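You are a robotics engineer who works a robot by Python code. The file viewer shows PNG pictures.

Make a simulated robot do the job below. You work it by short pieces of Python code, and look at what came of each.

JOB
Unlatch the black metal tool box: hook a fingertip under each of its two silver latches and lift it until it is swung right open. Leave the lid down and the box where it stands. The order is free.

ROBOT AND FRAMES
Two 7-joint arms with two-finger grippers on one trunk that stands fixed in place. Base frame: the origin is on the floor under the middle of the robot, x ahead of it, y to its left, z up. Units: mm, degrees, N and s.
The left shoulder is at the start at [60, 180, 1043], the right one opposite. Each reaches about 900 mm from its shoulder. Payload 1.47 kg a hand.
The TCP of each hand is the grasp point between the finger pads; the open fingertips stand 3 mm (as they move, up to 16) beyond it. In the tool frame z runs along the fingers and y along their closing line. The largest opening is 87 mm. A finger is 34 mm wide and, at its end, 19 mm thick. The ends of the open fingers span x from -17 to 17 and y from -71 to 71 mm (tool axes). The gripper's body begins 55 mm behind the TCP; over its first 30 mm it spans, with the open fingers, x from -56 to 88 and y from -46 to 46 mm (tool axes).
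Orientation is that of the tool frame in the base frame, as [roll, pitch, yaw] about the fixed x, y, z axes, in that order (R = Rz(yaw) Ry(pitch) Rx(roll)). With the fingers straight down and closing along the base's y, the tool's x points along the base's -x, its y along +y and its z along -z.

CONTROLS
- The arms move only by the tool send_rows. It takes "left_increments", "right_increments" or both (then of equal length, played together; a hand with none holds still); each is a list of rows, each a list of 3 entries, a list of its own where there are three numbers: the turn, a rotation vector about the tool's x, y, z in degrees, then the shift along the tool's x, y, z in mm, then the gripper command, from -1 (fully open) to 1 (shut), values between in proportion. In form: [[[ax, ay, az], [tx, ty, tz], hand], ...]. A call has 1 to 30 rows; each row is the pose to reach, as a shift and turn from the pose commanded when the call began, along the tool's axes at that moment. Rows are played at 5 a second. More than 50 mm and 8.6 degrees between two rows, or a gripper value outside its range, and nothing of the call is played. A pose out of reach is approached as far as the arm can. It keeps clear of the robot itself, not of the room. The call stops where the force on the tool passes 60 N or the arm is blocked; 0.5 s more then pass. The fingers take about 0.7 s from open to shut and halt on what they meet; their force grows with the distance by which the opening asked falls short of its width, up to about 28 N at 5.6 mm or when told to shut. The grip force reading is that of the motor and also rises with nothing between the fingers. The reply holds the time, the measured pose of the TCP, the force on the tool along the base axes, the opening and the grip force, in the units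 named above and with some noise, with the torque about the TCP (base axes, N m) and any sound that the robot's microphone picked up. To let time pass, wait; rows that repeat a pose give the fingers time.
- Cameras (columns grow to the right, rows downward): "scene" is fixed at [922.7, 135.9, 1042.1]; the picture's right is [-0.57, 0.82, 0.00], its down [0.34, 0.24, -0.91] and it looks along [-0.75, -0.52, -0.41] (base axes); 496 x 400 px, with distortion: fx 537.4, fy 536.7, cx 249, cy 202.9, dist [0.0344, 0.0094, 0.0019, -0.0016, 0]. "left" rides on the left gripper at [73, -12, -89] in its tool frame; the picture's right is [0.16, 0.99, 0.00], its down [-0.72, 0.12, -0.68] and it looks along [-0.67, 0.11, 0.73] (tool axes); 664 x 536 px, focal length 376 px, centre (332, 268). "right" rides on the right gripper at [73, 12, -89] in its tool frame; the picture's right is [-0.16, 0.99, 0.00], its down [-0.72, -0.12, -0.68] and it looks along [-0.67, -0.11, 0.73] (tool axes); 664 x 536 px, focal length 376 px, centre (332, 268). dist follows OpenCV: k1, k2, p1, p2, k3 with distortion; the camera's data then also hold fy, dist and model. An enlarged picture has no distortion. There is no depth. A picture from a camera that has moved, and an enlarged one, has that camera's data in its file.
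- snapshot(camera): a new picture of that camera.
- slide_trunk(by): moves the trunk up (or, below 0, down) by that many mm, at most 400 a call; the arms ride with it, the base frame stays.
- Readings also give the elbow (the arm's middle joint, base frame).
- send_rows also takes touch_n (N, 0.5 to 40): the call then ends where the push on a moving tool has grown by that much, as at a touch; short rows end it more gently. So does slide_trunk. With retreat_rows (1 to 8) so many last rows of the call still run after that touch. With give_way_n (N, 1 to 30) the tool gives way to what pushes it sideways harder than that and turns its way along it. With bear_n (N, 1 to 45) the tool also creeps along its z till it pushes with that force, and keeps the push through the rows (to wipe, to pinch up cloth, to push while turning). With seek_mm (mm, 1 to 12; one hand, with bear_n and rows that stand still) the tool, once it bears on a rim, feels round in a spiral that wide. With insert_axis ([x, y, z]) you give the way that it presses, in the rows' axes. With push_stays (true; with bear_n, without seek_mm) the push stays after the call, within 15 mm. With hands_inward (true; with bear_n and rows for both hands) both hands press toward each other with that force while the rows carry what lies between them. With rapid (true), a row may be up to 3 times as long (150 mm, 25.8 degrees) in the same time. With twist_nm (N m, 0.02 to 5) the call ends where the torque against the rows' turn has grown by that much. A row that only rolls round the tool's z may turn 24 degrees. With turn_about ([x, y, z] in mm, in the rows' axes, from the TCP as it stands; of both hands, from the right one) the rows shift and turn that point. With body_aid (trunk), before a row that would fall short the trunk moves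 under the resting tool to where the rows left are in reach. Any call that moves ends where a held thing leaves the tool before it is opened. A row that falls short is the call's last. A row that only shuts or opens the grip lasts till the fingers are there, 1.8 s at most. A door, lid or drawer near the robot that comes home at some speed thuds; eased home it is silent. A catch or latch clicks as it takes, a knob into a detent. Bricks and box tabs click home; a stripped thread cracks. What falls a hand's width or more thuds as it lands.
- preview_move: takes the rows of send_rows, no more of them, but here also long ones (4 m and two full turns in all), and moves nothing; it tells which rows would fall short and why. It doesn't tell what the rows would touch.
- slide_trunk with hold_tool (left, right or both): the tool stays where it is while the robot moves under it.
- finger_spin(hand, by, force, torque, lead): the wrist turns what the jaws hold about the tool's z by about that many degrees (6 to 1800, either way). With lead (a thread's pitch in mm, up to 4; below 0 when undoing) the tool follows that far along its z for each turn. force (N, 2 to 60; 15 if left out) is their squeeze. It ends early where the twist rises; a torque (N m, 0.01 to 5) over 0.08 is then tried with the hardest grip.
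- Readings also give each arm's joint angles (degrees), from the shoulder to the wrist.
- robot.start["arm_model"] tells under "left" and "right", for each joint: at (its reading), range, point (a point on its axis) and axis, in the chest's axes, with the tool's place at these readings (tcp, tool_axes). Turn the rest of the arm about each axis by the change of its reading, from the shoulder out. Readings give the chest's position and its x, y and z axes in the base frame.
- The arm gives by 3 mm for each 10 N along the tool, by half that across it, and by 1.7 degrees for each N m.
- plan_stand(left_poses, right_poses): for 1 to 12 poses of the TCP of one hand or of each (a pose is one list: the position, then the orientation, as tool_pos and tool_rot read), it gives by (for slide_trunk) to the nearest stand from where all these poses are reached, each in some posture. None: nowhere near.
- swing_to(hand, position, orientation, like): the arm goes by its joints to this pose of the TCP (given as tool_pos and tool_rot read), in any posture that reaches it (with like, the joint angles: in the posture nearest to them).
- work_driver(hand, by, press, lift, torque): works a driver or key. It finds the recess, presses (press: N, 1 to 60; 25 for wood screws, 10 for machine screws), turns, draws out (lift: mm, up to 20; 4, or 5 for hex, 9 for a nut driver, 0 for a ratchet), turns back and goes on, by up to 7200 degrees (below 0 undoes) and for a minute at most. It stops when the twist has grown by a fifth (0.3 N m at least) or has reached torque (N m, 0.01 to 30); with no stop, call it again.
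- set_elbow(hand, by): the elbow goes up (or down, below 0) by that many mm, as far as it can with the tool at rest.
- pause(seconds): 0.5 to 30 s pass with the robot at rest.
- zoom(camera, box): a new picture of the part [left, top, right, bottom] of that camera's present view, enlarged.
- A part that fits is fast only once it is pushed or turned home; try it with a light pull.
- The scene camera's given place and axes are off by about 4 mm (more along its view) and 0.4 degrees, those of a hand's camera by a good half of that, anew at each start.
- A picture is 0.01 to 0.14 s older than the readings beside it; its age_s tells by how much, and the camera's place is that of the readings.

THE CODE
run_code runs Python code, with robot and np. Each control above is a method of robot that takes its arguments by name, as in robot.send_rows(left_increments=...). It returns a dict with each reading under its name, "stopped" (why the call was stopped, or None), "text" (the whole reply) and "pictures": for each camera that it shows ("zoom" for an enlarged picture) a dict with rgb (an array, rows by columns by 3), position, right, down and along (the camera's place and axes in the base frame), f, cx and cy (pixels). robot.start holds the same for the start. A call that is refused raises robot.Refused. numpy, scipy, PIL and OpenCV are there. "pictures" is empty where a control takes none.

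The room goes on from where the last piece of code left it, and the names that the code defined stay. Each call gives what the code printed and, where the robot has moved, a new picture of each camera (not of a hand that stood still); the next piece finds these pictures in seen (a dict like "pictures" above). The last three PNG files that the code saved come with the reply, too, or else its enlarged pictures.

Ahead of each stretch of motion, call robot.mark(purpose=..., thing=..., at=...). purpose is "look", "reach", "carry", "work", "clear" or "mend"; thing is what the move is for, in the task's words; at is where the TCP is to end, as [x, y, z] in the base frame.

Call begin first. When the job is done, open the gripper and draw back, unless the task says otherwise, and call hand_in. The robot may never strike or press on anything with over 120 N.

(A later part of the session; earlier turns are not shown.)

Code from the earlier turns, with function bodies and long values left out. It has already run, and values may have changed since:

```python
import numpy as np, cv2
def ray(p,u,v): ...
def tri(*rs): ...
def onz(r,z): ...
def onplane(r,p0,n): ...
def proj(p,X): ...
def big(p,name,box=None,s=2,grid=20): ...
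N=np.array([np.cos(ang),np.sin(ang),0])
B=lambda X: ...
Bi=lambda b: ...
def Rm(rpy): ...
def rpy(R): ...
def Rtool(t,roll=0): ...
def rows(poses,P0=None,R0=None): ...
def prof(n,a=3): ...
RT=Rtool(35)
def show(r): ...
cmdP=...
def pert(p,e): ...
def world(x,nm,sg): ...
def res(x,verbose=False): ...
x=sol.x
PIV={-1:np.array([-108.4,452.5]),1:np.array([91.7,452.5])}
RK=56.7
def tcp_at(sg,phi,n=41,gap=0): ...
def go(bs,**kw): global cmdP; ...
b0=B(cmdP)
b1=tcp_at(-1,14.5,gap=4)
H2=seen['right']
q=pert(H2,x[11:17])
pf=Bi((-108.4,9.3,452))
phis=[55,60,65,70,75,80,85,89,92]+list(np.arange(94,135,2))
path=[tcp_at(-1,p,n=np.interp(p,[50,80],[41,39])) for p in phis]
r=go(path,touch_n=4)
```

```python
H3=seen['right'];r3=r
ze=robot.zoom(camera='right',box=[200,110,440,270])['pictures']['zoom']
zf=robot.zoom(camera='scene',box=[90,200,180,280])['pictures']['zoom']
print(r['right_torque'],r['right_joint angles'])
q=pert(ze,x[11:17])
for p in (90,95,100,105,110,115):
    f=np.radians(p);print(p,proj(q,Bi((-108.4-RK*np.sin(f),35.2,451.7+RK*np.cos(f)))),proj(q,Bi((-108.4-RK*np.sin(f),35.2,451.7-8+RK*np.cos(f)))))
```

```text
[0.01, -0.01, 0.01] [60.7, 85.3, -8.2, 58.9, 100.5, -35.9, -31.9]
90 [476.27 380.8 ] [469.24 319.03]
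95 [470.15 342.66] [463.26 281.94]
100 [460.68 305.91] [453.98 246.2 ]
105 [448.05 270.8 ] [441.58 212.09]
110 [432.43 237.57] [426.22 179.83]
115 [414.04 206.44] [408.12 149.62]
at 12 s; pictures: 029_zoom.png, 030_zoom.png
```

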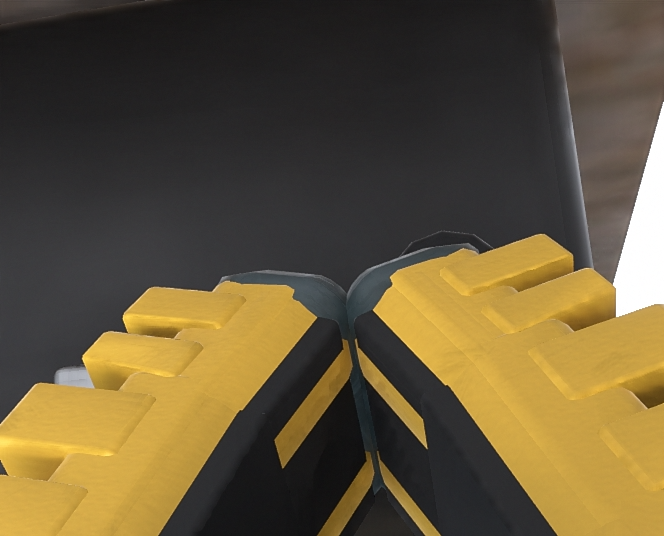

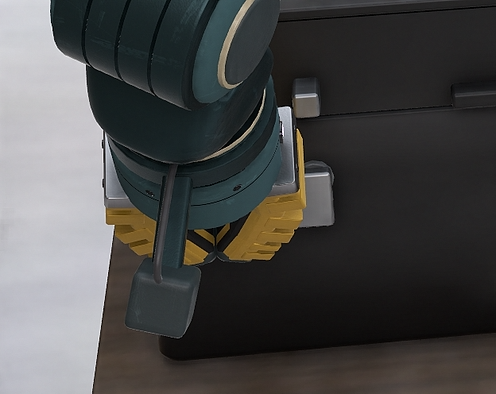

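```python
b0=B(cmdP);b3=tcp_at(1,14.5,gap=4)+np.array([-7,17,17])
c1=b0+np.array([0,35,50]);c2=b3+np.array([-60,20,10])
ss=np.linspace(0,1,400)[:,None]
cv=(1-ss)**3*b0+3*(1-ss)**2*ss*c1+3*(1-ss)*ss**2*c2+ss**3*b3
L=np.r_[0,np.cumsum(np.linalg.norm(np.diff(cv,axis=0),axis=1))]
path=[np.array([np.interp(s*L[-1],L,cv[:,i]) for i in range(3)]) for s in prof(12,4)]
print(np.array(path))
full=path+[tcp_at(1,p) for p in (14.5,30,50,70,90,105,120)]
pv=robot.preview_move(right_increments=rows([(Bi(b),RT,1) for b in full]));print(pv['text'])
if 'every row' in pv['text']:
    robot.mark(purpose='reach',thing='near silver latch of the tool box',at=Bi(path[-1]).tolist())
    r=go(path)
    zg=robot.zoom(camera='scene',box=[105,195,185,260])['pictures']['zoom']
    zh=robot.zoom(camera='right',box=[150,90,350,260])['pictures']['zoom']
```

```text
[[-153.1    44.99  466.43]
 [-147.9    51.86  477.34]
 [-134.     59.32  490.99]
 [-110.59   65.45  504.84]
 [ -84.99   68.89  515.43]
 [ -58.38   70.52  523.76]
 [ -31.21   70.67  530.27]
 [  -3.72   69.44  535.06]
 [  23.92   66.65  537.96]
 [  44.57   63.23  538.53]
 [  58.14   60.01  537.77]
 [  64.77   58.    536.89]]
every row is in reach
stopped None t 15.4 box [ 65.27  57.06 535.3 ] rot [179.9, 35.1, 45.0] F [-0.3, -0.4, 0.5] grip 0.3 19.0
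['t: 15.4', "right joints allow a turn about the tool's z of: [210.0, -350.0]"]
at 15 s; pictures: scene, right, 033_zoom.png, 034_zoom.png
```

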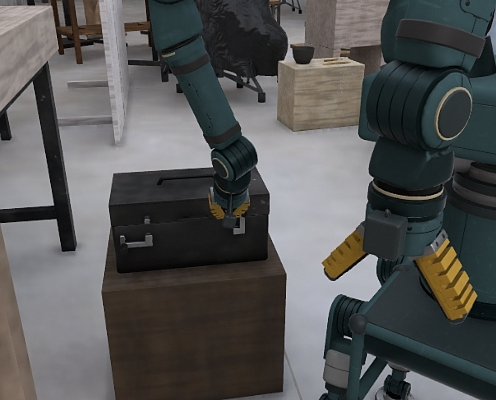

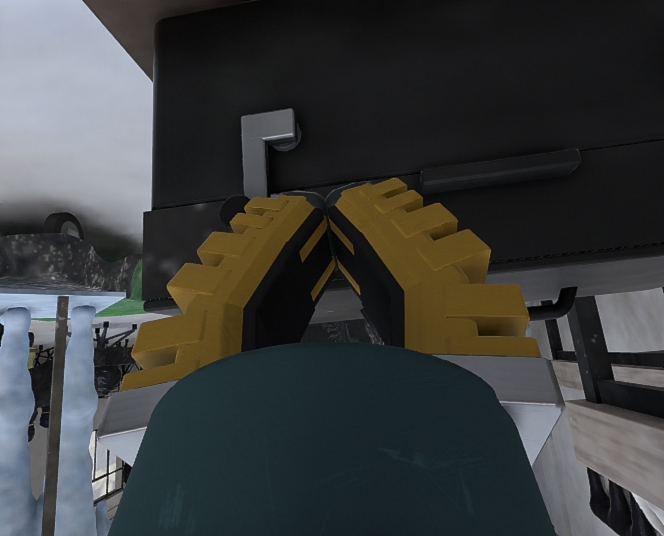

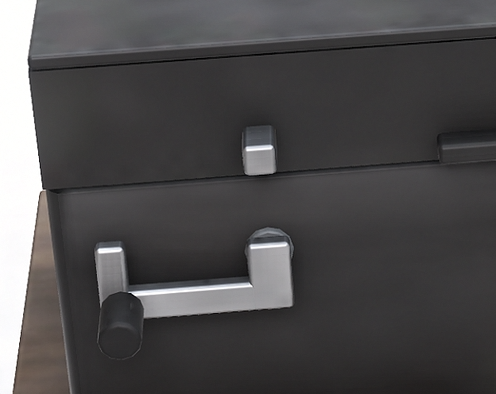

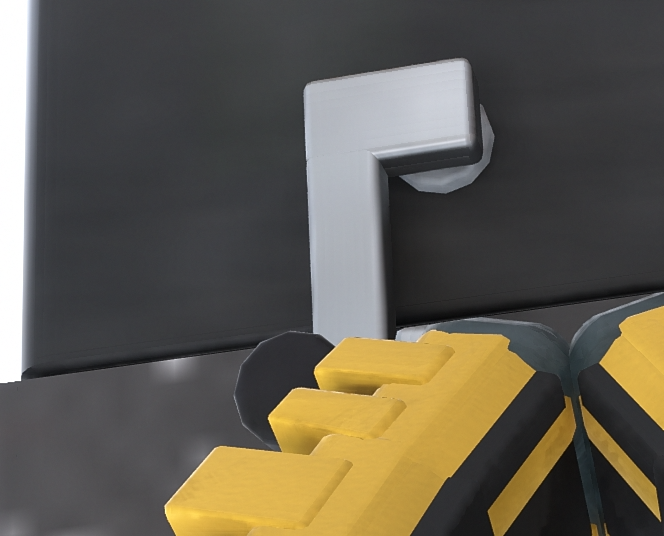

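```python
q=pert(zg,x[5:11]);a=B(onplane(ray(q,292,307),pf,N));b=B(onplane(ray(q,146,318.5),pf,N));print(a,b,np.degrees(np.arctan2(a[0]-b[0],b[2]-a[2])))
k=B(onplane(ray(q,119,341),Bi((0,35.2,0)),N));print('knob A',k,np.degrees(np.arctan2(-108.4-k[0],k[2]-451.7))-14.5)
q=pert(zh,x[11:17])
for nm,uv in dict(bl=(304,84),br=(466,57),inn=(374,153)).items(): print(nm,B(onplane(ray(q,*uv),Bi((0,10.3,0)),N)),B(world(x,nm,1)))
print('knob B',B(onplane(ray(q,297,392),Bi((0,36.3,0)),N)),B(world(x,'knob',1)))
```

```text
[-101.47    9.3   431.38] [-155.27    9.3   431.81] 89.5382969706026
knob A [-163.65   35.2   437.82] 89.5985233466663
bl [110.85  10.3  446.19] [111.36  10.35 443.72]
br [ 84.33  10.3  445.91] [ 84.1   10.24 443.82]
inn [ 99.96  10.3  460.26] [100.33  10.34 458.45]
knob B [104.2   36.3  508.96] [105.77  36.33 506.61]
at 15 s; pictures: none, as the robot has not moved
```

```python
PIV[1]=np.array([91.3,453.0])
b0=B(cmdP);b1=tcp_at(1,14.5,n=42,gap=4)
phis=list(np.arange(15,96,5))+[99,102,105,107.5,110,112,114,116]
path=[b0+(b1-b0)*s for s in np.linspace(0,1,6)[1:]]+[tcp_at(1,p,n=np.interp(p,[50,80],[42,40])) for p in phis]
pv=robot.preview_move(right_increments=rows([(Bi(b),RT,1) for b in path]));print(len(path),pv['text'])
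if 'every row' in pv['text']:
    robot.mark(purpose='work',thing='near silver latch of the tool box',at=Bi(path[-1]).tolist())
    r=go(path,touch_n=4.5)
    zi=robot.zoom(camera='right',box=[200,110,440,270])['pictures']['zoom']
    zj=robot.zoom(camera='scene',box=[205,185,295,265])['pictures']['zoom']
```

```text
30 every row is in reach
stopped stopped in row 27 (right hand): the force on the tool changed by as much as was asked; the commanded pose now lies on the row's line, as far along as the tool got t 21.4 box [137.25  39.95 462.5 ] rot [180.0, 35.0, 45.2] F [1.1, 0.8, 0.3] grip 0.3 19.0
['t: 21.4', "right joints allow a turn about the tool's z of: [200.0, -320.0]", "stopped in row 27 (right hand): the force on the tool changed by as much as was asked; the commanded pose now lies on the row's line, as far along as the tool got"]
at 21 s; pictures: scene, right, 038_zoom.png, 039_zoom.png
```

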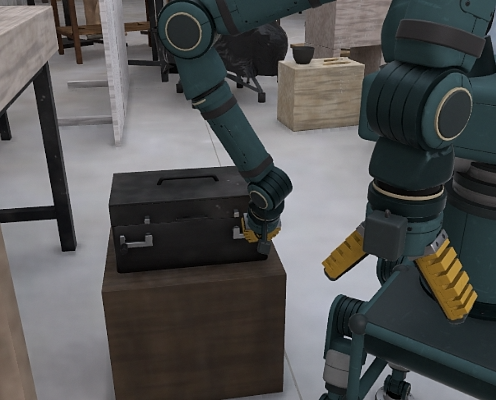

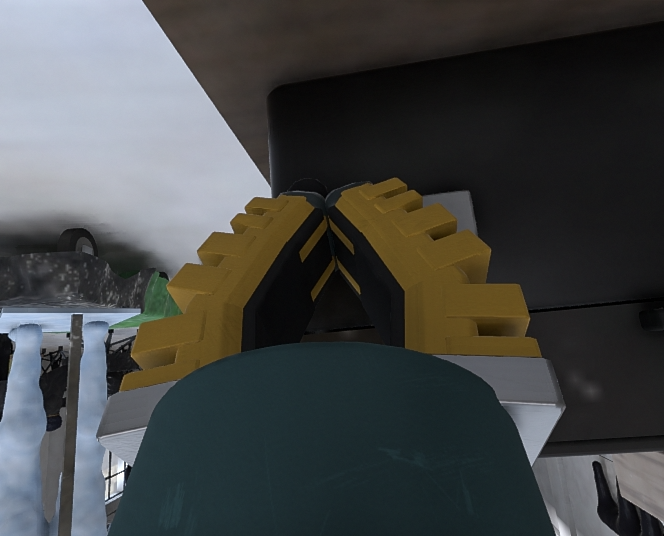

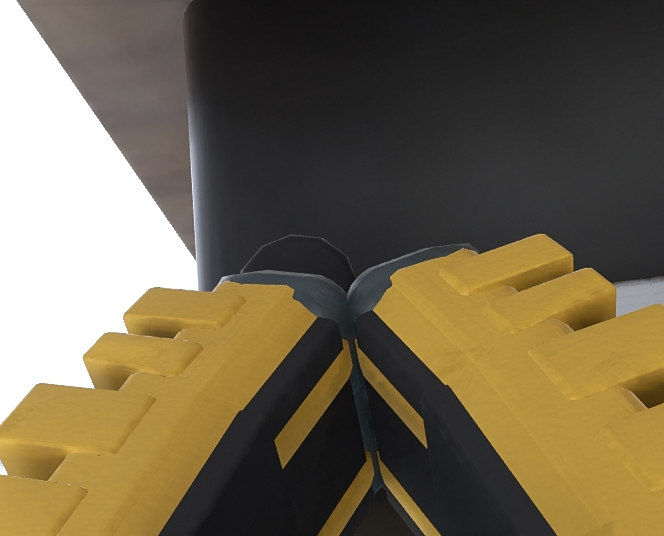

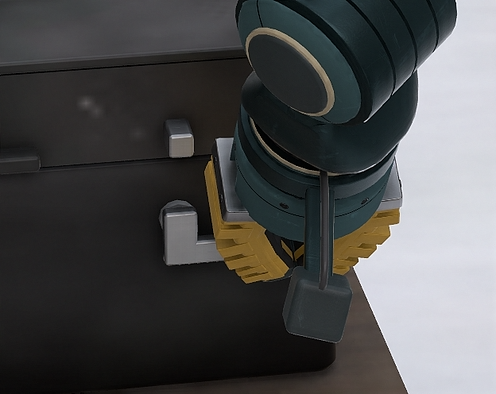

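```python
b0=B(cmdP);b3=np.array([120,125,610.])
ps=[(Bi(b0+(b3-b0)*s),RT,float(np.interp(s,[.35,.9],[1,-1]))) for s in prof(9,3)]
rw=rows(ps);pv=robot.preview_move(right_increments=rw);print(pv['text'])
if 'every row' in pv['text']:
    robot.mark(purpose='clear',thing='tool box latches',at=Bi(b3).tolist())
    r=robot.send_rows(right_increments=rw);show(r);cmdP=Bi(b3)
    zk=robot.zoom(camera='scene',box=[90,140,290,300])['pictures']['zoom']
    zl=robot.zoom(camera='scene',box=[205,190,285,255])['pictures']['zoom']
```

```text
every row is in reach
stopped None t 23.6 box [120.63 124.73 609.5 ] rot [179.8, 35.1, 44.9] F [0.6, -0.2, 0.7] grip 87.4 0.1
at 24 s; pictures: scene, right, 043_zoom.png, 044_zoom.png
```

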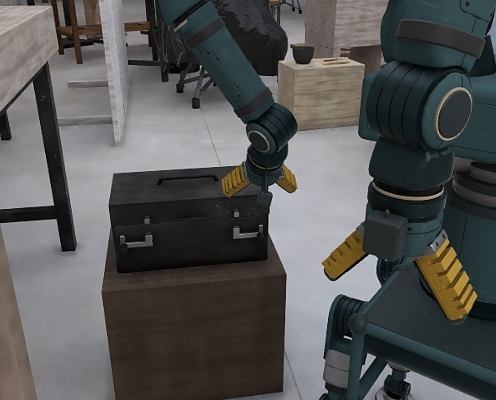

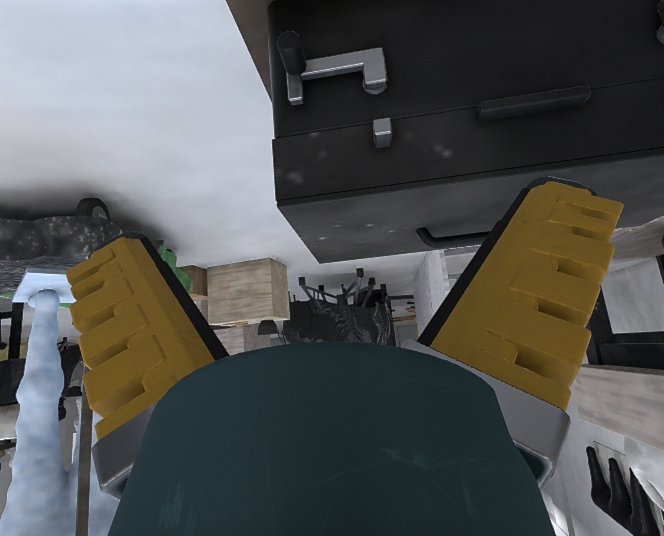

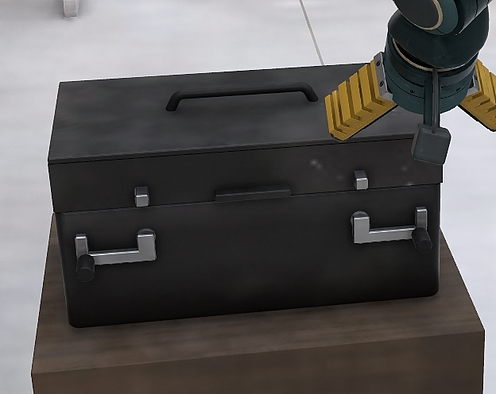

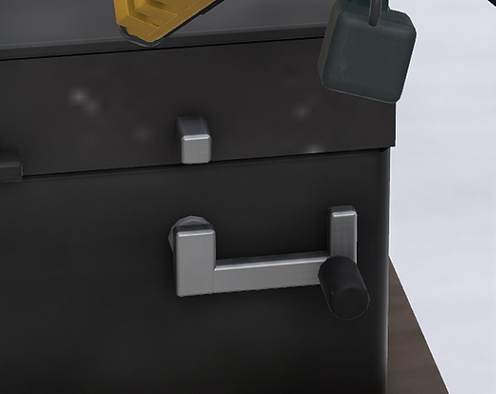

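Request:
hand_in()

```text
Handed in.
```

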